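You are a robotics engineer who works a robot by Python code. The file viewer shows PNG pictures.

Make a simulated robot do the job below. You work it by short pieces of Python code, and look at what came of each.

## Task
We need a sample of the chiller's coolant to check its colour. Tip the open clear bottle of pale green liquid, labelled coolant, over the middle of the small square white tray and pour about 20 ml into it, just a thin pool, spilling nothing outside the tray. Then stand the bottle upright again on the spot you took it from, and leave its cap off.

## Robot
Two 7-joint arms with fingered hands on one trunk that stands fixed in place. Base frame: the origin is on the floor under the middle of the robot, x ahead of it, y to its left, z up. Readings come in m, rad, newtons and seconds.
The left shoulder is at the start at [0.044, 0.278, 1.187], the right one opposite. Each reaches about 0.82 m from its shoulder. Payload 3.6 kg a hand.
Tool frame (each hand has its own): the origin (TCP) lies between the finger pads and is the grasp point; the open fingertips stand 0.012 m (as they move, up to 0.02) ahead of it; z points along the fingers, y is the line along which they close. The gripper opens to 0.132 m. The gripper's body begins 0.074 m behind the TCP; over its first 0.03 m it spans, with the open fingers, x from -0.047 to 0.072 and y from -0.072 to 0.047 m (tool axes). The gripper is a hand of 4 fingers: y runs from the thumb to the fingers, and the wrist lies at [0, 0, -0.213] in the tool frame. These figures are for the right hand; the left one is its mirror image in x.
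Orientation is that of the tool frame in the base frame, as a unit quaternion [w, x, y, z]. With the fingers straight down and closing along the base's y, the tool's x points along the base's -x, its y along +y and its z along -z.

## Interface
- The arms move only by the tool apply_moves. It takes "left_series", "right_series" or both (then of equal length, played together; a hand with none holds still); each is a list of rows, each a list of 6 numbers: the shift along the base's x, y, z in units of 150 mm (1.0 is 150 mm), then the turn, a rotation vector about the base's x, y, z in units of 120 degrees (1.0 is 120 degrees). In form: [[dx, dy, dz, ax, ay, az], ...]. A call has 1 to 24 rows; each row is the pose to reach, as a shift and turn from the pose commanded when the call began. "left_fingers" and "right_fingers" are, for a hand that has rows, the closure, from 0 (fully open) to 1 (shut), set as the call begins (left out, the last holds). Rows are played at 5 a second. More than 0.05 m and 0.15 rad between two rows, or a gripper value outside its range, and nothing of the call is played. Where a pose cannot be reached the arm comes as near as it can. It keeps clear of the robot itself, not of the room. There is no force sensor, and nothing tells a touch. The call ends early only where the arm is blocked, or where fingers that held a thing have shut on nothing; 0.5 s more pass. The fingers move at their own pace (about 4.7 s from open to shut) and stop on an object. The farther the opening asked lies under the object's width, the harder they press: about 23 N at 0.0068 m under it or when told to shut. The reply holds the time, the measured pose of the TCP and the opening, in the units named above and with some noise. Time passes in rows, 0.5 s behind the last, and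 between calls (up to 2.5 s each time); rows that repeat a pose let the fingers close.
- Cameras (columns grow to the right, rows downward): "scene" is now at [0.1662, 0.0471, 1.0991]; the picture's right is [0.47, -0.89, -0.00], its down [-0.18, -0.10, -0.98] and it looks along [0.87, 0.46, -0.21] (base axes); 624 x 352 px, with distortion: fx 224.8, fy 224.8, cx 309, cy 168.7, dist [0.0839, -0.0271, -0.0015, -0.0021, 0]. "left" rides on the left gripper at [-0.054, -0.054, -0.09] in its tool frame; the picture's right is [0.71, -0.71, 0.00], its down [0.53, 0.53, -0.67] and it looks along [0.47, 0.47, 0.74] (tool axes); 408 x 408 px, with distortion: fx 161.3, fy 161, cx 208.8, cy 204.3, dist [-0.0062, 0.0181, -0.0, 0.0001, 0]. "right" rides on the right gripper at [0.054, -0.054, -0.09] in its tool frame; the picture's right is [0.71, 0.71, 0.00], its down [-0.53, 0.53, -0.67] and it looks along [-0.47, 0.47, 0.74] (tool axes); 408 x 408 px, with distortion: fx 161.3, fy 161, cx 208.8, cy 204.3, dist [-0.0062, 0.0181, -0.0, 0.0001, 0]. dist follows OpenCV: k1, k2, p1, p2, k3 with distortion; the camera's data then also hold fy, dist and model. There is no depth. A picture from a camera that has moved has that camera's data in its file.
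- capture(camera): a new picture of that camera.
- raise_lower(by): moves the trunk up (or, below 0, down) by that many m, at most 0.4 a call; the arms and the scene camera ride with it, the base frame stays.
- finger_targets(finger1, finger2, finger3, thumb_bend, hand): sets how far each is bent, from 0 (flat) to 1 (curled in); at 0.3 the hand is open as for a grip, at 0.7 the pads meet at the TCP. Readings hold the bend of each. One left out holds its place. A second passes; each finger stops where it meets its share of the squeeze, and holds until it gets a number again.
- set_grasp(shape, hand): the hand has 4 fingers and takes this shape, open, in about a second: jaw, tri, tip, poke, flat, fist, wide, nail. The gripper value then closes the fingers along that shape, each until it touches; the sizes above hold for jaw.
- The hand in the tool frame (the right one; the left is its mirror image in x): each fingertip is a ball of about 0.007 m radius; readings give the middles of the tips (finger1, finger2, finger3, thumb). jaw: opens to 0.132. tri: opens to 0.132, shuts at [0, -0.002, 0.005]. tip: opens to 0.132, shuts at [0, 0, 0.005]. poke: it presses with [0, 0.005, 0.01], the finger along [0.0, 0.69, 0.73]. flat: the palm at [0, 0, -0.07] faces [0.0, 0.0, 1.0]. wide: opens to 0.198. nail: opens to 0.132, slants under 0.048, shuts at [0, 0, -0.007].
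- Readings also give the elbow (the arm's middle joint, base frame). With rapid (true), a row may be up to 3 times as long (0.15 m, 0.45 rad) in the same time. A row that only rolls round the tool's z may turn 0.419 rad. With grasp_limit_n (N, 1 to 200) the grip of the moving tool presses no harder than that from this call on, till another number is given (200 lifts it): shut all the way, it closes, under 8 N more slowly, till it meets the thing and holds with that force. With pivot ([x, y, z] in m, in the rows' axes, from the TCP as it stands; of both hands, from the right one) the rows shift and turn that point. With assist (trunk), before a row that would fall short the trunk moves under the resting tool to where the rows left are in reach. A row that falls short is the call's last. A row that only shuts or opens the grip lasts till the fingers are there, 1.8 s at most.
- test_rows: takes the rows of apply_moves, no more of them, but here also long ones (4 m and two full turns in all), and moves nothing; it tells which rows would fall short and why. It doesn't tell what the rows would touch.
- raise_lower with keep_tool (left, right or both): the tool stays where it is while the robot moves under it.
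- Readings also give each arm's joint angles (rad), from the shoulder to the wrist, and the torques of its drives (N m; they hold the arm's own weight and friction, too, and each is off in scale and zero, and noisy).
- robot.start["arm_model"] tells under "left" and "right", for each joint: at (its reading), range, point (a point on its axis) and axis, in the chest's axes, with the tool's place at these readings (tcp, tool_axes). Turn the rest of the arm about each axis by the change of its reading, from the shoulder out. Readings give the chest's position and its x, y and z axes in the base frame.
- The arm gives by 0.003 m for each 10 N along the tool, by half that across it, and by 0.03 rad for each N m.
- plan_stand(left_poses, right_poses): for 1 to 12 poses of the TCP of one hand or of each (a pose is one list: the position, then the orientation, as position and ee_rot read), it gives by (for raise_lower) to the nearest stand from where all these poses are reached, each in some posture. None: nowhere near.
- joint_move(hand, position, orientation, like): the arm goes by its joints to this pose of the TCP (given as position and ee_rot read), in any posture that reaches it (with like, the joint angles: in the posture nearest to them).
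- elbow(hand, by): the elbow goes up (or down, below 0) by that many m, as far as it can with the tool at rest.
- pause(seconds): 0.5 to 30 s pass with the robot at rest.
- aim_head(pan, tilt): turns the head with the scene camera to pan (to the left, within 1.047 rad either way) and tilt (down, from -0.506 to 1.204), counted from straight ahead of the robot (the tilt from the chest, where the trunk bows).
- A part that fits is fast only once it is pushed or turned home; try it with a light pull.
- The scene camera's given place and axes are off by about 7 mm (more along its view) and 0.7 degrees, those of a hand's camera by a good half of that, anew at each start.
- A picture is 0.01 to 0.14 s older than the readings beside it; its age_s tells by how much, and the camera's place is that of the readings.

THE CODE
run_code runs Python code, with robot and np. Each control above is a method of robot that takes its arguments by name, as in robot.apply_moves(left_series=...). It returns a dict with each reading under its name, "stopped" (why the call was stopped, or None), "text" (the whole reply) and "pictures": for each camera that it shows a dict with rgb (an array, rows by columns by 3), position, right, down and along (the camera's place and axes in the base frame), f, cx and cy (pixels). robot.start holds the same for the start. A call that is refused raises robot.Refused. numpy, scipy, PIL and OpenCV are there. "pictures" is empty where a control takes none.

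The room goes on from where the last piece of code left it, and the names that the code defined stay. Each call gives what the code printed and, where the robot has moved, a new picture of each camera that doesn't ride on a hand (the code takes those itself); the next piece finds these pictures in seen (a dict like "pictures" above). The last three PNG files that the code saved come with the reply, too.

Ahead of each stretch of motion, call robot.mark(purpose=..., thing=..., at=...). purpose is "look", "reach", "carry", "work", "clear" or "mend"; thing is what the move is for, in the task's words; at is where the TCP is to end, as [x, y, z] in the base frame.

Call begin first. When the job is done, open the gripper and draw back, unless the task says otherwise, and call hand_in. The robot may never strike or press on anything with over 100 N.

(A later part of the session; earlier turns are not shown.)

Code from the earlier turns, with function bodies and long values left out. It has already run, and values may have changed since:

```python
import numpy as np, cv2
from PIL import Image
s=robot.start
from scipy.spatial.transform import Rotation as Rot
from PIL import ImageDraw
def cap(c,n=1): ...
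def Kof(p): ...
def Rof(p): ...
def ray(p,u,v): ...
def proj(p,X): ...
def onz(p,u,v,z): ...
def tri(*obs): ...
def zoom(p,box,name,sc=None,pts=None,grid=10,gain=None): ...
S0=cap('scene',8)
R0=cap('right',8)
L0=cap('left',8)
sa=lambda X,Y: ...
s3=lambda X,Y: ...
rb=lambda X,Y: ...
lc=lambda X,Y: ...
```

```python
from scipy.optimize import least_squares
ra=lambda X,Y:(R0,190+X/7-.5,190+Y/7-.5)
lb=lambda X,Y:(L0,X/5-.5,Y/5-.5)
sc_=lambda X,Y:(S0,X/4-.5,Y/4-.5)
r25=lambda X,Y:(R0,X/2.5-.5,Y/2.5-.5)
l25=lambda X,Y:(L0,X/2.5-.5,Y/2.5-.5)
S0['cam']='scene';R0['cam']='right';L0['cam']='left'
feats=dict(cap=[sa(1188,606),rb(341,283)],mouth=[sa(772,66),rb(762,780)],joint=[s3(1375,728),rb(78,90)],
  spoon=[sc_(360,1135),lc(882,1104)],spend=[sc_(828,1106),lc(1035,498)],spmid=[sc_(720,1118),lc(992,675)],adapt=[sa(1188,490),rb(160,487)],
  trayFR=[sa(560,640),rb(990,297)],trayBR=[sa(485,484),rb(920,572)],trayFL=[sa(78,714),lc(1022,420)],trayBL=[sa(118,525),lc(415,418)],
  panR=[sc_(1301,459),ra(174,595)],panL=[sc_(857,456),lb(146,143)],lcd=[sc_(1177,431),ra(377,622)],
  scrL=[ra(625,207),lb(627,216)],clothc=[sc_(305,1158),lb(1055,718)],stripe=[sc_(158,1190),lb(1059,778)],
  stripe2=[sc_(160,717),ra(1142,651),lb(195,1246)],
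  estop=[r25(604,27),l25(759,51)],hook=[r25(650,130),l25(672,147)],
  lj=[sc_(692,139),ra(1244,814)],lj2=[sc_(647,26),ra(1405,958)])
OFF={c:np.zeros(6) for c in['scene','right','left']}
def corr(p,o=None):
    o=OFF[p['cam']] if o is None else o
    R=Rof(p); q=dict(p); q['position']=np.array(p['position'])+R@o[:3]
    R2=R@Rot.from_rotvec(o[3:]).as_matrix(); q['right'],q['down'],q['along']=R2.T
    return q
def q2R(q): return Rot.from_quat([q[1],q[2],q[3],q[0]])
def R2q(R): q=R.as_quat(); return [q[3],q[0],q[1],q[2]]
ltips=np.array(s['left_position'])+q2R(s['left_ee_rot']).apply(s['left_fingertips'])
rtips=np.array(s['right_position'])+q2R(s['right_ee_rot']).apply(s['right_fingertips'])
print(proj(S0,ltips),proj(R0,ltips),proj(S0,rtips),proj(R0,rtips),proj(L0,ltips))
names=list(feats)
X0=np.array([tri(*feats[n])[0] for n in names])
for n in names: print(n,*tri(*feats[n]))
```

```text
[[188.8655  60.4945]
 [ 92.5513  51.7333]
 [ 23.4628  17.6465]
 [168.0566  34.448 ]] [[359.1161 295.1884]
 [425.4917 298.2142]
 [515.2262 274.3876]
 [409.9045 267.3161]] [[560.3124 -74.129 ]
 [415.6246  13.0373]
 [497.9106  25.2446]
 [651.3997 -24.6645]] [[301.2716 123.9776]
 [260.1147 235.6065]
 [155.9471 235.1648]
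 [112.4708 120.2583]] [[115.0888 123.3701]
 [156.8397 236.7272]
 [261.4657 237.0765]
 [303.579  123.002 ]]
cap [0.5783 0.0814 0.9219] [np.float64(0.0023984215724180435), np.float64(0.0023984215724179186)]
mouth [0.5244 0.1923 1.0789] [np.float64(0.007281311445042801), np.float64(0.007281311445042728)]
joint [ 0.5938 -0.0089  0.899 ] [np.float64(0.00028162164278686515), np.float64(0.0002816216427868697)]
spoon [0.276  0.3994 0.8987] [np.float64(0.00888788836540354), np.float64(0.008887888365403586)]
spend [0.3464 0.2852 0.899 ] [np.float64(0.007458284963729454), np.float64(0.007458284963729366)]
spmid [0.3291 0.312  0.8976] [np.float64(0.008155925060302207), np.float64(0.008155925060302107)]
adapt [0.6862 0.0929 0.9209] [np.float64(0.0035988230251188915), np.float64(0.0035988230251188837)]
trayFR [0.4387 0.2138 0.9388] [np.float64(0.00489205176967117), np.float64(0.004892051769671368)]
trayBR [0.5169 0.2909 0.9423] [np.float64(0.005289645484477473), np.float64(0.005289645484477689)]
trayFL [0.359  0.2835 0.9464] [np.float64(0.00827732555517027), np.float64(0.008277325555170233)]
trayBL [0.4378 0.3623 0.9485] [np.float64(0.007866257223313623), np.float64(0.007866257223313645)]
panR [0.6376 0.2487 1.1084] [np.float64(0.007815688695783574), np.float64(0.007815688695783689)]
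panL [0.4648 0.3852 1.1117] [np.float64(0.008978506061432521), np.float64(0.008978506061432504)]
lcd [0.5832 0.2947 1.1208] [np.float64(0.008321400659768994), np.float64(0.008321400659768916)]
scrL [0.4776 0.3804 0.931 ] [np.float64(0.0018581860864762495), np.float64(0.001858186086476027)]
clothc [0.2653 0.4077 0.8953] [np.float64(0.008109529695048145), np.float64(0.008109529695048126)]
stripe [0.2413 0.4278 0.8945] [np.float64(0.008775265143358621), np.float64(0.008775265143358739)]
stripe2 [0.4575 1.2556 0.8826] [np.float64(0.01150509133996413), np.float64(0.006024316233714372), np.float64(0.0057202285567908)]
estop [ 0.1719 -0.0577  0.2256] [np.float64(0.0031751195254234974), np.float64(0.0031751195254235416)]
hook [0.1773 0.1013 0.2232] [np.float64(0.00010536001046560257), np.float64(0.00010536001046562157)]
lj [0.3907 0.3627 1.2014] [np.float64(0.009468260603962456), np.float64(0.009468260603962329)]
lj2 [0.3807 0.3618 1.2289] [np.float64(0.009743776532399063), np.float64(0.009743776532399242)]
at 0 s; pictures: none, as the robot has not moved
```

```python
known=[(sc_(710,211),ltips[0],2),(sc_(288,178),ltips[1],2.5),(sc_(594,88),ltips[3],2.5),(ra(1153,730),ltips[0],2),
       (s3(1232,2),rtips[1],3),(s3(1510,35),rtips[2],3)]
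cams=['scene','right','left']
sig={'scene':[.007,.007,.015,.012,.012,.012],'right':[.004,.004,.006,.007,.007,.007],'left':[.004,.004,.006,.007,.007,.007]}
def res(x):
    O={c:x[6*i:6*i+6] for i,c in enumerate(cams)}; X=x[20:].reshape(-1,3); r=[]
    for c in cams: r+=list(O[c]/sig[c])
    for n,P in zip(names,X):
        for p,u,v in feats[n]: r+=list((proj(corr(p,O[p['cam']]),P)[0]-[u,v])/(1.2 if n.startswith('tray') or n=='stripe2' else 0.6))
    for (p,u,v),P,sg in known: r+=list((proj(corr(p,O[p['cam']]),P)[0]-[u,v])/sg)
    D=dict(zip(names,X))
    for n,h in [('joint',0),('clothc',.001),('stripe',.001),('stripe2',.001),('spend',.002),('spoon',.003)]: r.append((D[n][2]-h-x[18])/.0015)
    for n in ['trayFR','trayBR','trayFL','trayBL']: r.append((D[n][2]-x[19])/.001)
    r.append((D['panR'][2]-D['panL'][2])/.001)
    return np.array(r)
sol=least_squares(res,np.r_[np.zeros(18),.9,.945,X0.ravel()],loss='soft_l1',x_scale=.01)
print(sol.cost,sol.x[:18].reshape(3,6),sol.x[18:20])
for i,c in enumerate(cams): OFF[c]=sol.x[6*i:6*i+6]
for n,P in zip(names,sol.x[20:].reshape(-1,3)): print(n,P,[np.round(proj(corr(p),P)[0]-[u,v],1) for p,u,v in feats[n]])
for (p,u,v),P,sg in known: print(proj(corr(p),P)[0]-[u,v])
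```

```text
6.825058146053793 [[ 0.0071  0.0021  0.0133 -0.0043  0.0026  0.0077]
 [ 0.0026  0.0008 -0.0029 -0.0013 -0.0002 -0.0021]
 [ 0.0006  0.0017  0.0049  0.0012  0.0031  0.0011]] [0.8978 0.9458]
cap [0.5773 0.081  0.9216] [array([-0.1, -0. ]), array([-0.1, -0.1])]
mouth [0.5244 0.1899 1.077 ] [array([0.3, 0.2]), array([0.3, 0.3])]
joint [ 0.5937 -0.0081  0.8974] [array([-0.1, -0.2]), array([-0.1, -0.4])]
spoon [0.281  0.3957 0.9013] [array([0.1, 0.1]), array([-0. ,  0.3])]
spend [0.3491 0.2824 0.9   ] [array([-0.3,  0.1]), array([-0.1, -0.4])]
spmid [0.3323 0.309  0.8991] [array([-0., -0.]), array([-0., -0.])]
adapt [0.6882 0.0932 0.918 ] [array([0.1, 0. ]), array([0.1, 0.1])]
trayFR [0.4352 0.2061 0.9457] [array([ 0.1, -0.2]), array([ 0.3, -0.1])]
trayBR [0.5145 0.2831 0.9459] [array([-0.2,  0.1]), array([-0.3, -0.1])]
trayFL [0.3614 0.2805 0.9458] [array([ 0.2, -0.1]), array([0.1, 0.2])]
trayBL [0.44   0.3592 0.9459] [array([-0.2,  0.2]), array([-0.1, -0.2])]
panR [0.6392 0.2467 1.1054] [array([0. , 0.1]), array([0., 0.])]
panL [0.4702 0.384  1.1053] [array([ 0.3, -0.2]), array([-0. ,  0.1])]
lcd [0.5831 0.29   1.1189] [array([0., 0.]), array([0., 0.])]
scrL [0.4736 0.381  0.934 ] [array([-0.1,  0.1]), array([0.1, 0. ])]
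clothc [0.2709 0.4032 0.8986] [array([-0.1, -0.1]), array([-0.1, -0.3])]
stripe [0.2472 0.4231 0.8985] [array([ 0.1, -0. ]), array([0.2, 0.2])]
stripe2 [0.4526 1.1968 0.8987] [array([-0.1, -0.1]), array([ 0.1, -0.1]), array([-0.1, -0.1])]
estop [ 0.1691 -0.058   0.227 ] [array([-0.4,  0.1]), array([0.4, 0.3])]
hook [0.1755 0.1022 0.227 ] [array([ 0.3, -0.1]), array([-0.3, -0.3])]
lj [0.3932 0.352  1.1994] [array([-0.1, -0.1]), array([-0.1, -0. ])]
lj2 [0.3838 0.3511 1.2263] [array([-0., -0.]), array([-0., -0.])]
[-1.203   1.0538]
[1.051  0.0082]
[-0.0559  0.8149]
[ 1.5382 -0.0333]
[ 2.8594 -2.9537]
[-2.5421  0.4852]
at 0 s; pictures: none, as the robot has not moved
```

```python
Sc,Rc,Lc=corr(S0),corr(R0),corr(L0)
S1=cap('scene',30); S1['cam']='scene'; Sc=corr(S1)
zoom(Sc,(292,122,366,252),'a.png',11,gain=(30,210),grid=5)
# rectified side view on the vertical plane through the bottle's axis
B=np.array([.5244,.1899]); ZB=.898
def rect(p,O,ex,ey,xr,yr,name,sc=6000,gain=None,step=.01,lines=None):
    xs=np.arange(xr[0],xr[1],1/sc); ys=np.arange(yr[1],yr[0],-1/sc)
    XX,YY=np.meshgrid(xs,ys); P=np.array(O)+XX[...,None]*np.array(ex)+YY[...,None]*np.array(ey)
    Pc=(P.reshape(-1,3)-p['position'])@Rof(p); x=Pc[:,0]/Pc[:,2];y=Pc[:,1]/Pc[:,2];k1,k2,p1,p2,k3=p['dist'];r2=x*x+y*y
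    f=1+k1*r2+k2*r2*r2; u=p['f']*(x*f+2*p1*x*y+p2*(r2+2*x*x))+p['cx']; v=p['fy']*(y*f+p1*(r2+2*y*y)+2*p2*x*y)+p['cy']
    a=cv2.remap(np.array(p['rgb'],np.float32),u.reshape(XX.shape).astype(np.float32),v.reshape(XX.shape).astype(np.float32),cv2.INTER_CUBIC)
    if gain: a=(a-gain[0])*255/(gain[1]-gain[0])
    im=Image.fromarray(np.clip(a,0,255).astype(np.uint8)); d=ImageDraw.Draw(im)
    for x in np.arange(np.ceil(xr[0]/step)*step,xr[1],step):
        X=(x-xr[0])*sc; d.line([X,0,X,12],fill='red'); d.text((X+2,12),'%d'%round(x*1000),fill='red')
        for y in np.arange(np.ceil(yr[0]/step)*step,yr[1],step):
            Y=(yr[1]-y)*sc; d.ellipse([X-1,Y-1,X+1,Y+1],fill='red')
    for y in np.arange(np.ceil(yr[0]/step)*step,yr[1],step):
        Y=(yr[1]-y)*sc; d.line([0,Y,12,Y],fill='red'); d.text((14,Y-5),'%d'%round(y*1000),fill='red')
    im.save(name); return a
dv=B-Sc['position'][:2]; dv/=np.linalg.norm(dv); ex=np.array([dv[1],-dv[0],0])
rect(Sc,[*B,ZB],ex,[0,0,1],(-.06,.06),(-.03,.2),'b.png',gain=(30,210));
eU=np.array([.7071,-.7071,0]); eV=np.array([.7071,.7071,0])
rect(Rc,[*B,ZB],eU,eV,(-.25,.35),(-.2,.25),'c.png',sc=2400,step=.05);
for n,(X,Y) in dict(post=(1345,660),postL=(1304,645),postR=(1380,653),edge1=(600,860),edge2=(1370,730),edge3=(1800,630)).items(): print(n,onz(Sc,X/3-.5,Y/3-.5,ZB))
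```

```text
a.png box (292, 122, 366, 252) sc 11
post [0.6823 0.0001 0.898 ]
postL [0.6971 0.0229 0.898 ]
postR [ 0.7057 -0.0206  0.898 ]
edge1 [0.3353 0.2767 0.898 ]
edge2 [ 0.5883 -0.0056  0.898 ]
edge3 [ 0.8846 -0.2801  0.898 ]
at 0 s; pictures: a.png, b.png, c.png
```

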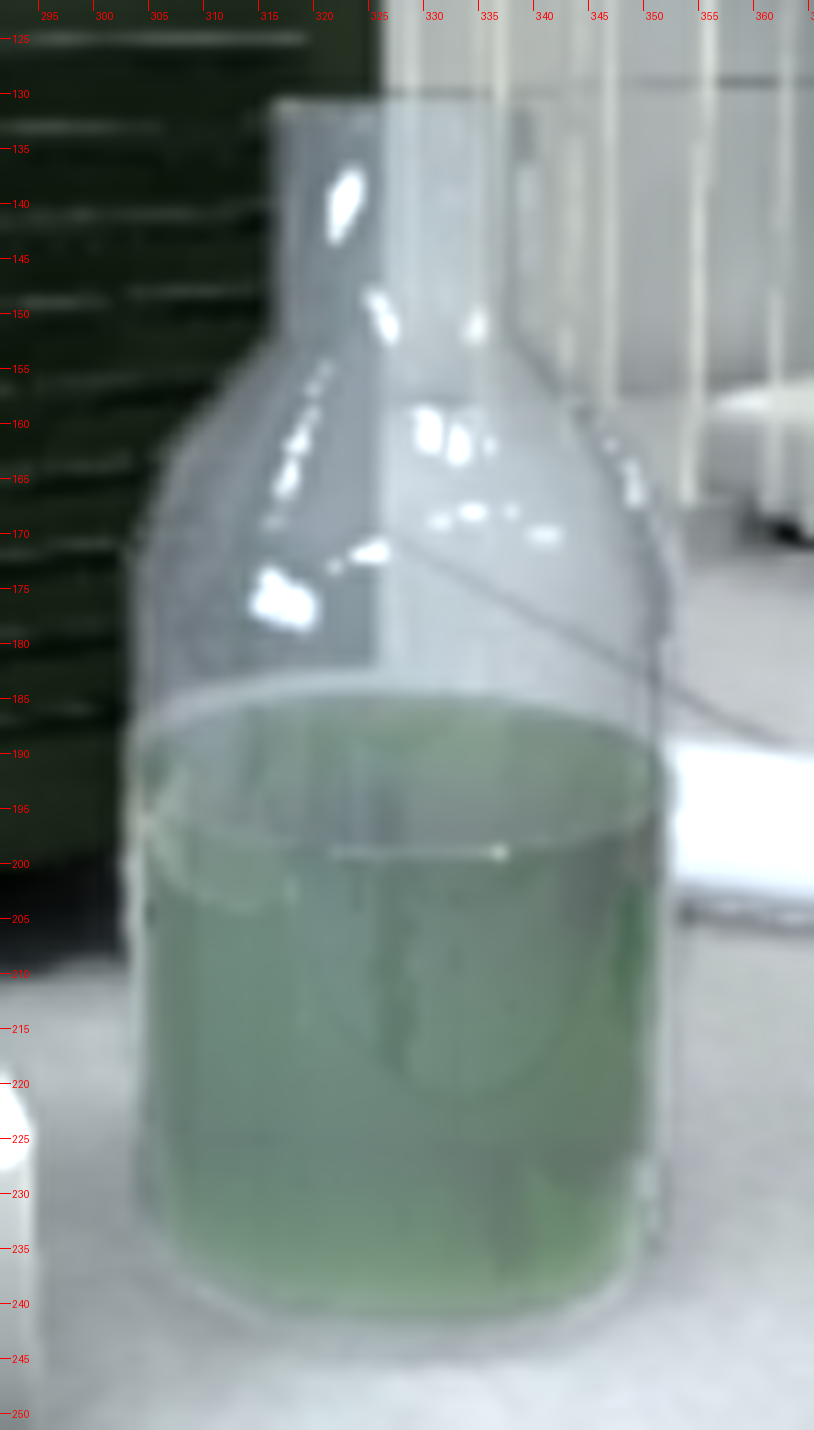

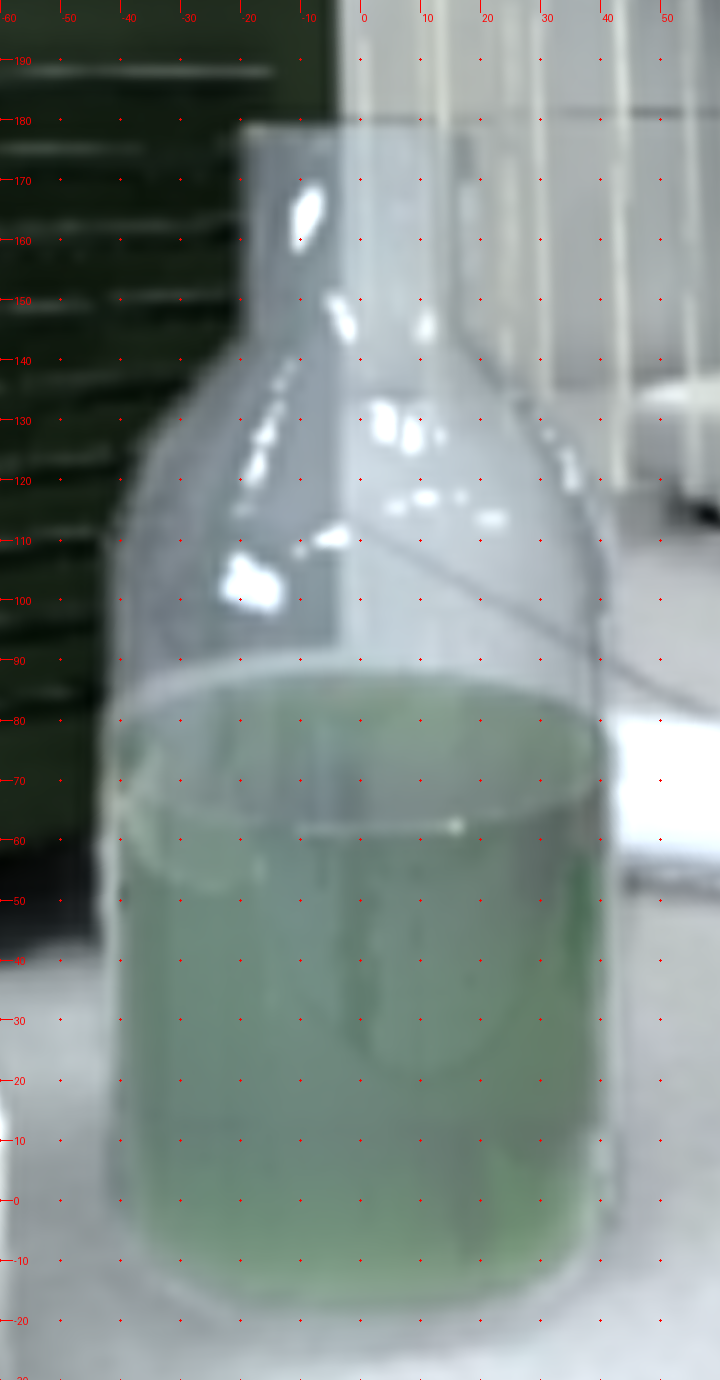

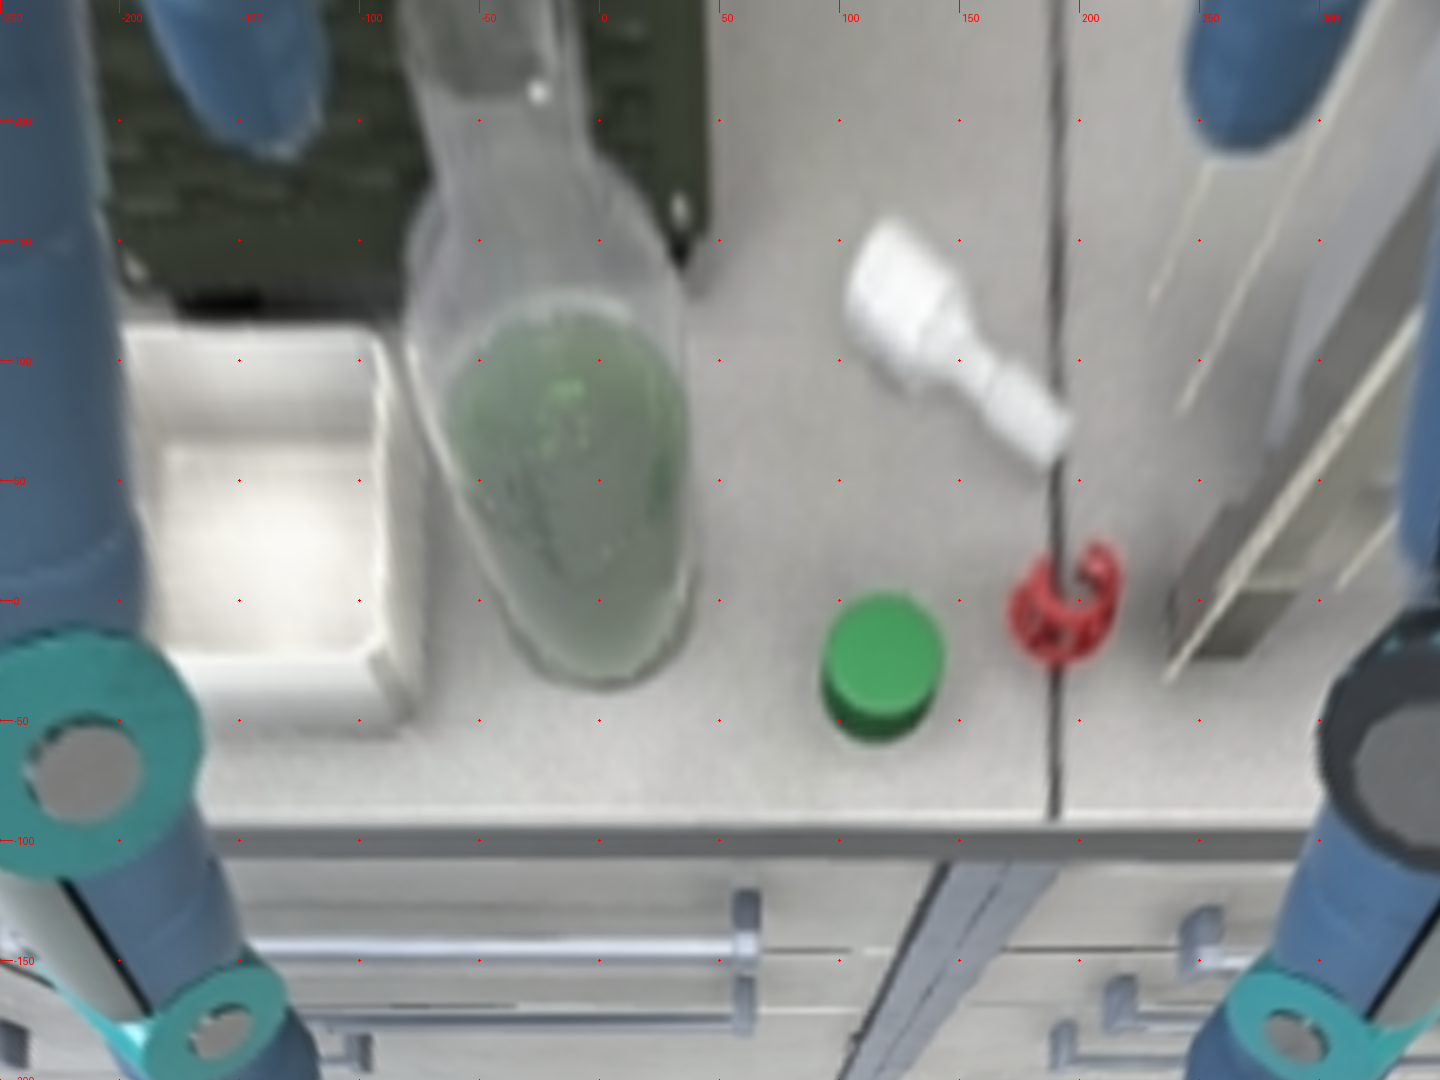

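```python
eZ=np.array([0,0,1.]); B3=np.array([*B,ZB])
def W(u,v,z): return B3+u*eU+v*eV+z*eZ
def toB(P): P=np.array(P)-B3; return np.stack([P@eU,P@eV,P@eZ],-1)
# bottle profile (mm)
ho=np.array([0,3,107,116,125,134,143,179.]); ro=np.array([40,42.5,42.5,39.5,35.5,27,18.7,19.])
def vol(theta,head=0,wall=2.5,base=4,H=179):
    h=np.linspace(base,H,1500); r=np.interp(h,ho,ro)-wall; th=np.radians(theta)
    lvl=H*np.cos(th)-r[-1]*np.sin(th)+head
    x=np.clip((lvl-h*np.cos(th))/np.sin(th)/r,-1,1)
    A=r*r*(np.arcsin(x)+x*np.sqrt(1-x*x)+np.pi/2)
    return np.trapezoid(A,h)/1000
print('V0',np.pi*40**2*72/1000)
for t in range(66,86,2): print(t,round(vol(t),1),round(vol(t,1)-vol(t),1))
AM=s['arm_model']['right']
def fk(q,st=s):
    R=Rot.identity();t=np.zeros(3);pts=[]
    for a,p,qa,qi in zip(AM['axis'],AM['point'],AM['at'],q):
        a=np.array(a)/np.linalg.norm(a);p=np.array(p);pts.append(R.apply(p)+t)
        Ri=Rot.from_rotvec(a*(qi-qa)); t=R.apply(p-Ri.apply(p))+t; R=R*Ri
    C=np.array(st['chest axes']).T; c=np.array(st['chest position'])
    return C@(R.apply(AM['tcp'])+t)+c, Rot.from_matrix(C@R.as_matrix()@np.array(AM['tool_axes']).T), np.array(pts)@C.T+c
print(fk(s['right_joint angles'])[0],fk(s['right_joint angles'])[1].as_quat(),fk(s['right_joint angles'])[2])
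def toolR(z,camdir):
    z=np.array(z)/np.linalg.norm(z); c=np.array(camdir)-z*(z@camdir); c/=np.linalg.norm(c); d=np.cross(z,c)
    return Rot.from_matrix(np.array([(c+d)/2**.5,(d-c)/2**.5,z]).T)
Rs=q2R(s['right_ee_rot']); Ps=np.array(s['right_position'])
def row(P,R,P0,R0_): return list((np.array(P)-P0)/.15)+list((R*R0_.inv()).as_rotvec()/np.radians(120))
for nm,c in dict(top=eZ,right=eU,bottom=-eZ).items():
    Rg=toolR(eV,c); Rp=Rot.from_rotvec(-eV*np.radians(80))*Rg
    print(nm,Rg.apply([.054,-.054,0]),Rp.apply([.054,-.054,0]))
    print(robot.plan_stand(right_poses=[list(W(0,-.1,.125))+R2q(Rg),list(W(0,0,.125))+R2q(Rg),list(W(-.07,0,.095))+R2q(Rp)])['text'])
    print(robot.test_rows(right_series=[row(W(0,-.1,.125),Rg,Ps,Rs),row(W(0,0,.125),Rg,Ps,Rs),row(W(-.07,0,.095),Rp,Ps,Rs)])['text'])
print(toB(Ps))
```

```text
V0 361.91147369354417
66 569.0 6.5
68 549.9 7.3
70 526.6 8.3
72 497.8 9.4
74 463.0 10.3
76 425.2 10.8
78 385.6 11.0
80 345.1 11.1
82 304.4 11.0
84 264.0 10.9
[0.4175 0.0021 1.1984] [-0.0007  1.     -0.0002 -0.0002] [[ 0.0244 -0.2134  1.1731]
 [ 0.0443 -0.274   1.1969]
 [ 0.1349 -0.2743  1.2203]
 [ 0.3437 -0.2481  1.2859]
 [ 0.3864 -0.1728  1.329 ]
 [ 0.4176  0.0021  1.4113]
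 [ 0.4176  0.0021  1.3562]]
top [ 0.     -0.      0.0764] [-0.0532  0.0532  0.0133]
by: -0.2
right hand would fall short: row 3 (row 3: the arm would meet the robot's body; short by 0.062 m and 4.224 rad; another posture of the arm reaches the last pose; with assist the robot looks for a place from which the rows are in reach)
right fingertips at the last pose, as now bent (base frame): [[0.448, 0.273, 1.053], [0.519, 0.202, 1.035], [0.506, 0.214, 0.935], [0.435, 0.286, 0.952]]
right [ 0.054 -0.054  0.   ] [ 0.0094 -0.0094  0.0752]
by: -0.1
right hand would fall short: row 3 (row 3: the arm would meet the robot's body; short by 0.035 m and 0.75 rad; another posture of the arm reaches the last pose; with assist the robot looks for a place from which the rows are in reach)
right fingertips at the last pose, as now bent (base frame): [[0.519, 0.202, 1.035], [0.506, 0.214, 0.935], [0.435, 0.285, 0.953], [0.447, 0.273, 1.054]]
bottom [ 0.      0.     -0.0764] [ 0.0532 -0.0532 -0.0133]
by: -0.1
every row is in reach
right fingertips at the last pose, as now bent (base frame): [[0.506, 0.214, 0.935], [0.435, 0.285, 0.953], [0.448, 0.272, 1.053], [0.519, 0.201, 1.036]]
[ 0.0597 -0.2083  0.2985]
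at 0 s; pictures: scene
```

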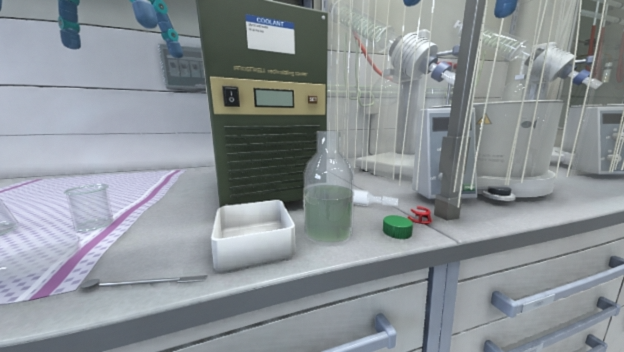

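```python
Rg=toolR(eV,eZ); Rb=toolR(eV,-eZ)
def ss(t): t=np.clip(t,0,1); return t*t*(3-2*t)
def reach_pose(t,Pend):
    Rz=Rot.from_rotvec((Rb*Rs.inv()).as_rotvec()*t)*Rs*Rot.from_rotvec([0,0,np.pi*t])
    return Ps+(Pend-Ps)*t,Rz
Ppre=W(0,-.085,.127)
poses=[reach_pose(t,Ppre) for t in np.linspace(0,1,9)[1:]]+[(W(0,0,.127),Rg),(W(0,0,.16),Rg)]+[(W(-.07*a/85,0,.16-.065*a/85),Rot.from_rotvec(-eV*np.radians(a))*Rg) for a in (20,40,60,85)]
print(robot.test_rows(right_series=[row(P,R,Ps,Rs) for P,R in poses])['text'])
lo,hi=np.array(AM['range']).T
def ik(P,R,q0,st=s):
    def f(q):
        p,r,_=fk(q,st); return np.r_[(p-P)*100,(r*R.inv()).as_rotvec()*30,(q-q0)*.3]
    return least_squares(f,np.clip(q0,lo+1e-4,hi-1e-4),bounds=(lo,hi)).x
q=np.array(s['right_joint angles'])
for P,R in poses:
    q=ik(P,R,q); p,r,pts=fk(q); print(q,np.linalg.norm(p-P).round(4),'elbow',toB(pts[3]),'wrist',pts[5])
print(toB(Sc['position']),toB(s['right_elbow']))
```

```text
right hand would fall short: row 8, 9, 10, 11 (row 8: the arm would meet the robot's body; short by 0.013 m and 2.88 rad; another posture of the arm reaches the last pose; with assist the robot looks for a place from which the rows are in reach)
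right fingertips at the last pose, as now bent (base frame): [[0.444, 0.276, 1.049], [0.516, 0.204, 1.04], [0.509, 0.21, 0.939], [0.437, 0.283, 0.947]]
[ 1.7444  0.436  -0.8796  1.5114  1.6138 -1.8335  0.2825] 0.0 elbow [ 0.2038 -0.4497  0.3656] wrist [ 0.396  -0.0128  1.3839]
[ 1.6424  0.4602 -0.8641  1.6924  1.4399 -1.6915  0.7497] 0.0 elbow [ 0.2194 -0.4586  0.3362] wrist [ 0.3733 -0.0249  1.3504]
[ 1.512   0.4508 -0.8458  1.8475  1.2043 -1.5889  1.2038] 0.0 elbow [ 0.2281 -0.4643  0.2945] wrist [ 0.3529 -0.0348  1.3093]
[ 1.3445  0.4012 -0.8272  1.9662  0.9115 -1.5194  1.6131] 0.0 elbow [ 0.2259 -0.4692  0.2374] wrist [ 0.3356 -0.0414  1.2614]
[ 1.1367  0.3144 -0.8133  2.0355  0.5857 -1.4364  1.9466] 0.0 elbow [ 0.2073 -0.4791  0.1666] wrist [ 0.3224 -0.044   1.2076]
[ 0.8926  0.1986 -0.7991  2.0418  0.2726 -1.271   2.2052] 0.0 elbow [ 0.167  -0.4998  0.0914] wrist [ 0.3141 -0.0417  1.1494]
[ 0.6286  0.0564 -0.7655  1.9758  0.0363 -0.9822  2.4106] 0.0 elbow [ 0.1032 -0.5291  0.028 ] wrist [ 0.3111 -0.034   1.088 ]
[ 0.3901 -0.1048 -0.7007  1.8343 -0.0425 -0.5915  2.5529] 0.0 elbow [ 0.0279 -0.5532 -0.0065] wrist [ 0.3137 -0.0207  1.025 ]
[ 0.6066 -0.2481 -0.6061  1.4434 -0.0631 -0.4407  2.5803] 0.0 elbow [ 0.0232 -0.4858  0.0333] wrist [0.3738 0.0394 1.025 ]
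[ 0.6562 -0.2529 -0.5868  1.4975 -0.0424 -0.5325  2.58  ] 0.0 elbow [ 0.028  -0.4758  0.0422] wrist [0.3738 0.0394 1.058 ]
[ 0.6768 -0.2082 -0.6938  1.4772 -0.1883 -0.5129  2.4639] 0.0 elbow [ 0.0397 -0.4779  0.0427] wrist [0.3622 0.0511 1.0427]
[ 0.7045 -0.1748 -0.7965  1.4511 -0.3398 -0.5122  2.3494] 0.0 elbow [ 0.0492 -0.4774  0.0453] wrist [0.3506 0.0627 1.0274]
[ 0.7423 -0.1494 -0.9008  1.4191 -0.4842 -0.5319  2.2339] 0.0 elbow [ 0.0576 -0.4742  0.0504] wrist [0.3389 0.0744 1.0121]
[ 0.8075 -0.1286 -1.04    1.3703 -0.6322 -0.5861  2.0764] 0.0 elbow [ 0.0666 -0.4658  0.0609] wrist [0.3244 0.0889 0.9929]
[-0.1418 -0.3444  0.1963] [ 0.1821 -0.4408  0.3892]
at 0 s; pictures: scene
```

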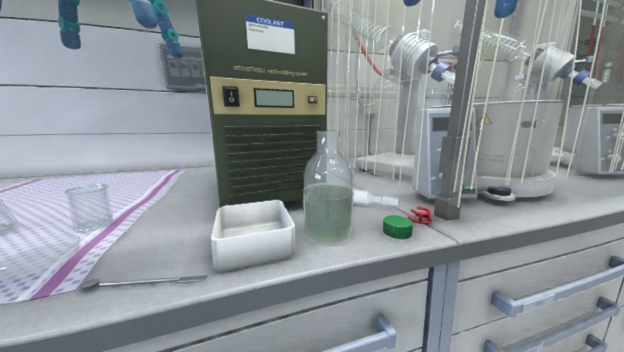

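```python
def rows_of(poses,P0,R0_):
    out=[];prev=np.zeros(3)
    for P,R in poses:
        rv=(R*R0_.inv()).as_rotvec(); n=np.linalg.norm(rv)
        if n>1e-6:
            alt=rv*(1-2*np.pi/n)
            if np.linalg.norm(alt-prev)<np.linalg.norm(rv-prev): rv=alt
        prev=rv; out.append([float(x) for x in list((np.array(P)-P0)/.15)+list(rv/np.radians(120))])
    return out
print(np.array(rows_of(poses,Ps,Rs)))
r=robot.test_rows(right_series=rows_of(poses,Ps,Rs)); print(r.keys(),r['text'])
for roll in (180,-180,-90,270,0):
    Rg_=Rb*Rot.from_rotvec([0,0,np.radians(roll)])
    ps=[(Ps+(Ppre-Ps)*t,Rot.from_rotvec((Rb*Rs.inv()).as_rotvec()*t)*Rs*Rot.from_rotvec([0,0,np.radians(roll)*t])) for t in np.linspace(0,1,9)[1:]]
    ps+=[(W(0,0,.127),Rg_),(W(0,0,.16),Rg_)]+[(W(-.07*a/85,0,.16-.065*a/85),Rot.from_rotvec(-eV*np.radians(a))*Rg_) for a in (20,40,60,85)]
    print(roll,robot.test_rows(right_series=rows_of(ps,Ps,Rs))['text'])
```

```text
[[ 0.0375  0.1078 -0.1429  0.0782 -0.0524 -0.1871]
 [ 0.075   0.2157 -0.2858  0.1772 -0.0736 -0.3705]
 [ 0.1125  0.3235 -0.4287  0.2912 -0.0581 -0.546 ]
 [ 0.15    0.4313 -0.5717  0.4135  0.0001 -0.7086]
 [ 0.1875  0.5392 -0.7146  0.535   0.1069 -0.8515]
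 [ 0.225   0.647  -0.8575  0.6433  0.2675 -0.966 ]
 [ 0.2625  0.7548 -1.0004  0.7217  0.4839 -1.0406]
 [ 0.3     0.8626 -1.1433  0.7483  0.7508 -1.0615]
 [ 0.7007  1.2633 -1.1433  0.7483  0.7508 -1.0615]
 [ 0.7007  1.2633 -0.9233  0.7483  0.7508 -1.0615]
 [ 0.623   1.341  -1.0253  0.8055  0.5657 -0.9712]
 [ 0.5454  1.4186 -1.1273  0.8355  0.3907 -0.8688]
 [ 0.4677  1.4963 -1.2292  0.8425  0.2264 -0.7575]
 [ 0.3707  1.5933 -1.3567  0.8233  0.0362 -0.6094]]
dict_keys(['stopped', 'text', 'every row is in reach', 'right fingertips at the last pose, as now bent (base frame)', 'pictures']) every row is in reach
right fingertips at the last pose, as now bent (base frame): [[0.444, 0.276, 1.049], [0.516, 0.204, 1.04], [0.509, 0.21, 0.939], [0.437, 0.283, 0.947]]
180 every row is in reach
right fingertips at the last pose, as now bent (base frame): [[0.444, 0.276, 1.049], [0.516, 0.204, 1.04], [0.509, 0.21, 0.939], [0.437, 0.283, 0.947]]
-180 right hand would fall short: row 14 (row 14: the arm would meet the robot's body; short by 0.007 m and 0.105 rad; another posture of the arm reaches the last pose; with assist the robot looks for a place from which the rows are in reach)
right fingertips at the last pose, as now bent (base frame): [[0.444, 0.276, 1.049], [0.516, 0.204, 1.04], [0.509, 0.21, 0.939], [0.437, 0.283, 0.947]]
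-90 every row is in reach
right fingertips at the last pose, as now bent (base frame): [[0.516, 0.204, 1.04], [0.509, 0.211, 0.939], [0.438, 0.282, 0.948], [0.444, 0.276, 1.05]]
270 right hand would fall short: row 7, 8, 9, 10, 11, 12, 13, 14 (row 7: the arm would meet the robot's body; short by 0.023 m and 0.733 rad; another posture of the arm reaches the last pose; with assist the robot looks for a place from which the rows are in reach)
right fingertips at the last pose, as now bent (base frame): [[0.516, 0.204, 1.04], [0.509, 0.211, 0.939], [0.438, 0.282, 0.948], [0.444, 0.276, 1.05]]
0 every row is in reach
right fingertips at the last pose, as now bent (base frame): [[0.51, 0.211, 0.939], [0.438, 0.282, 0.948], [0.444, 0.276, 1.049], [0.516, 0.204, 1.041]]
at 0 s; pictures: scene
```

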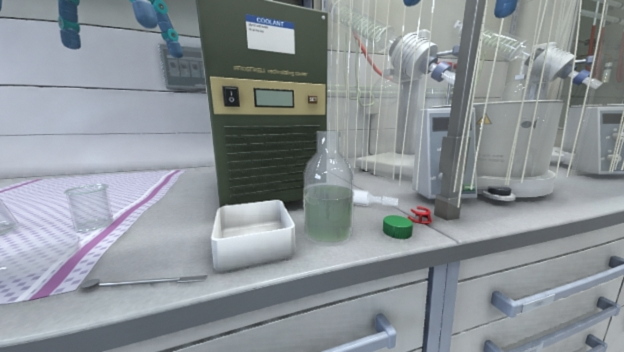

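```python
CP=Ps.copy(); CR=Rs; LAST=None
def show(r):
    global LAST; LAST=r
    P=np.array(r['right_position']);R=q2R(r['right_ee_rot'])
    print('t',r['clock'],'stopped',r['stopped'],'pos(UVZ)',toB(P),'cmd',toB(CP),'rot err deg',np.degrees((R*CR.inv()).as_rotvec()@np.array([eU,eV,eZ]).T),'w',r['right_gripper_width'])
    print(' bend',r['right_bend'],'tips',r['right_fingertips']); print(' q',r['right_joint angles'],'tau',r['right_joint torques'],'chest',r['chest position'])
def move(poses,quiet=False,**kw):
    global CP,CR,LAST
    r=robot.apply_moves(right_series=rows_of(poses,CP,CR),**kw)
    CP,CR=np.array(poses[-1][0]),poses[-1][1]; LAST=r
    if r['stopped']: print(r['text'])
    if not quiet: show(r)
    return r
def capc(c,n=1):
    q=cap(c,n); q['cam']=c; q2=corr(q); q2['raw']=q; return q2
robot.mark(purpose='reach',thing='bottle of coolant',at=[float(x) for x in W(0,0,.127)])
r=robot.set_grasp(shape='wide',hand='right'); show(r)
Ppre=W(0,-.085,.127)
ps=[]
for t in np.linspace(0,1,25)[1:]:
    ps.append((Ps+(Ppre-Ps)*(.5*t+.5*ss(t)),reach_pose(t,Ppre)[1]))
r=move(ps,right_fingers=0.17)
R1=capc('right',10); zoom(R1,(0,0,408,408),'a.png',3,grid=20)
```

```text
t 0.9 stopped None pos(UVZ) [ 0.0601 -0.2085  0.2981] cmd [ 0.0597 -0.2083  0.2985] rot err deg [0. 0. 0.] w 0.1926
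 bend [0.0, 0.0, 0.0, 0.03] tips [[0.1046, 0.0005, -0.0173], [0.0003, 0.1037, -0.0169], [-0.1042, -0.0006, -0.0174], [0.0, -0.1033, -0.0164]]
 q [1.833, 0.386, -0.892, 1.312, 1.737, -2.005, -0.178] tau [14.07, 5.75, 4.11, -0.77, -0.02, 0.01, 0.04] chest [0.0054, 0.0012, 1.172]
t 7.0 stopped None pos(UVZ) [-0.0021 -0.0857  0.1275] cmd [ 0.    -0.085  0.127] rot err deg [ 0.0659  0.1047 -0.2193] w 0.1643
 bend [0.14, 0.14, 0.14, 0.08] tips [[0.0884, -0.0002, -0.0053], [-0.0003, 0.0889, -0.0054], [-0.0893, 0.0001, -0.0055], [-0.0002, -0.089, -0.0051]]
 q [0.4, -0.099, -0.716, 1.838, -0.073, -0.599, 2.594] tau [7.46, -5.46, 0.67, 4.27, -0.14, 0.61, 0.06] chest [0.0051, 0.0012, 1.1725]
a.png box (0, 0, 408, 408) sc 3
at 7 s; pictures: scene, a.png
```

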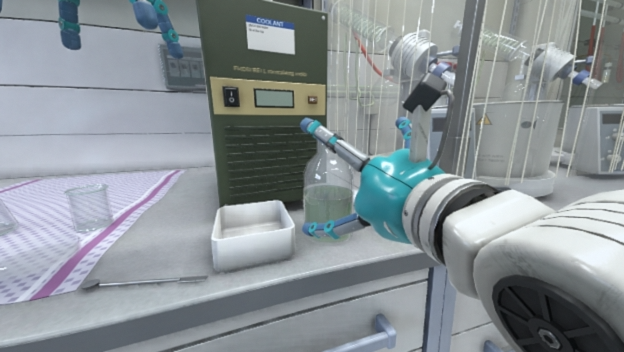

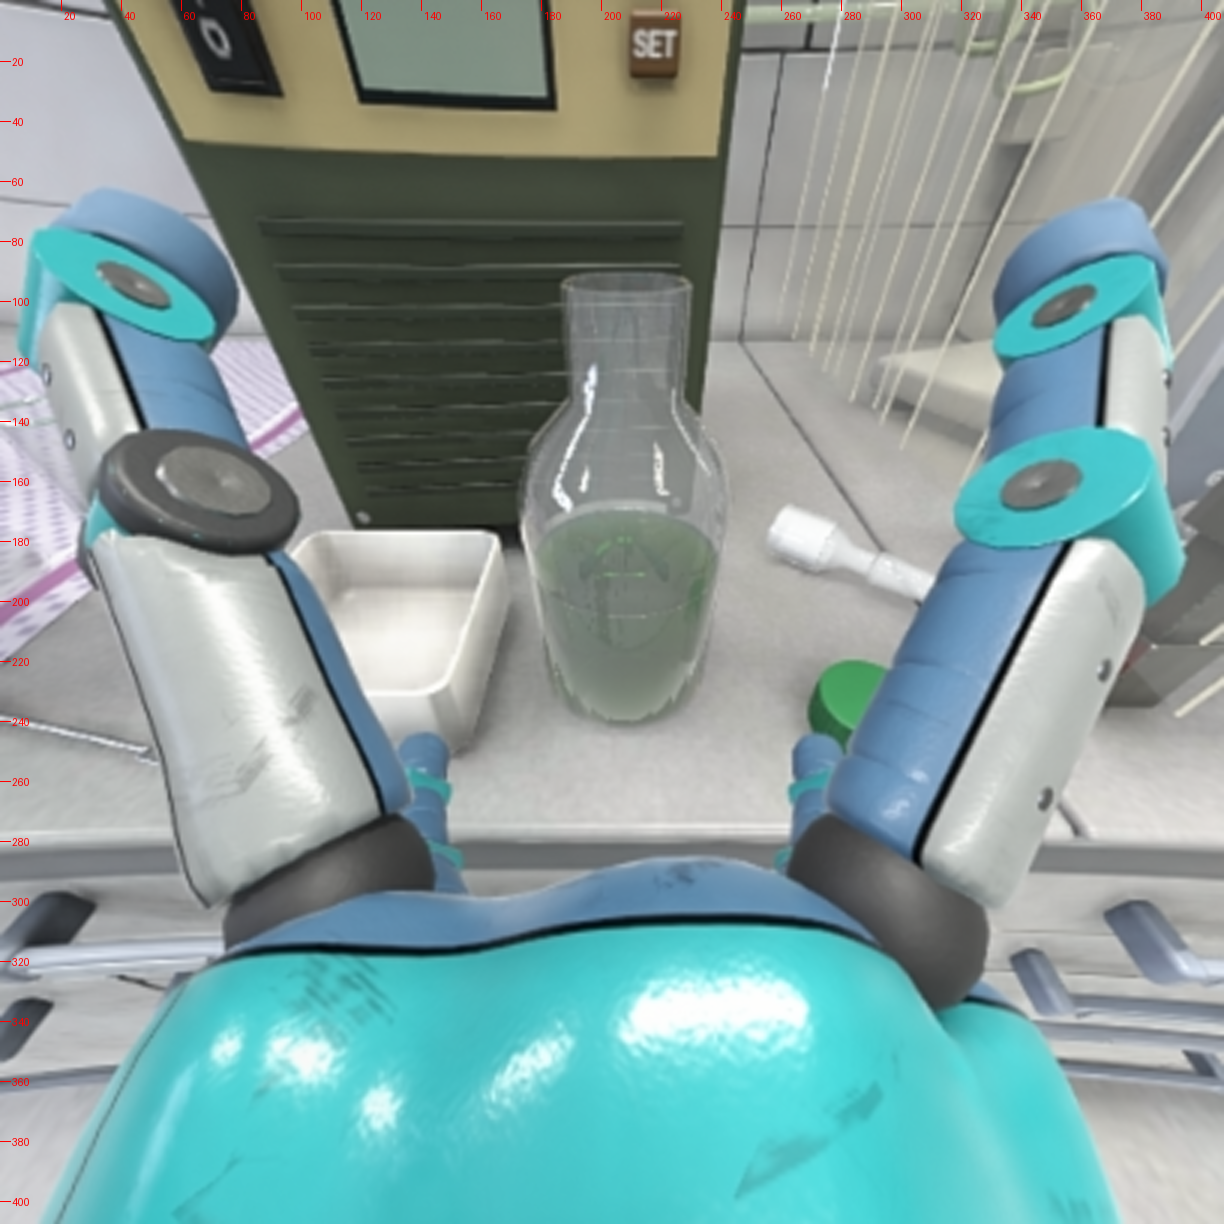

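```python
R1=capc('right',24); S2=capc('scene',10)
print(R1['raw']['position'],toB(R1['position']))
zoom(R1,(160,80,256,250),'a.png',9,gain=(40,210),grid=5)
zoom(R1,(50,20,260,260),'b.png',6)
tips=np.array(LAST['right_position'])+q2R(LAST['right_ee_rot']).apply(LAST['right_fingertips'])
zoom(S2,(280,60,480,260),'c.png',6,pts=proj(S2,tips)); print(proj(R1,tips))
st1=LAST
```

```text
[0.3997 0.067  1.1018] [ 0.0013 -0.1778  0.2051]
a.png box (160, 80, 256, 250) sc 9
b.png box (50, 20, 260, 260) sc 6
c.png box (280, 60, 480, 260) sc 6
[[338.8475 102.0169]
 [269.0954 251.8992]
 [141.2771 251.4126]
 [ 62.9614 100.3224]]
at 7 s; pictures: a.png, b.png, c.png
```

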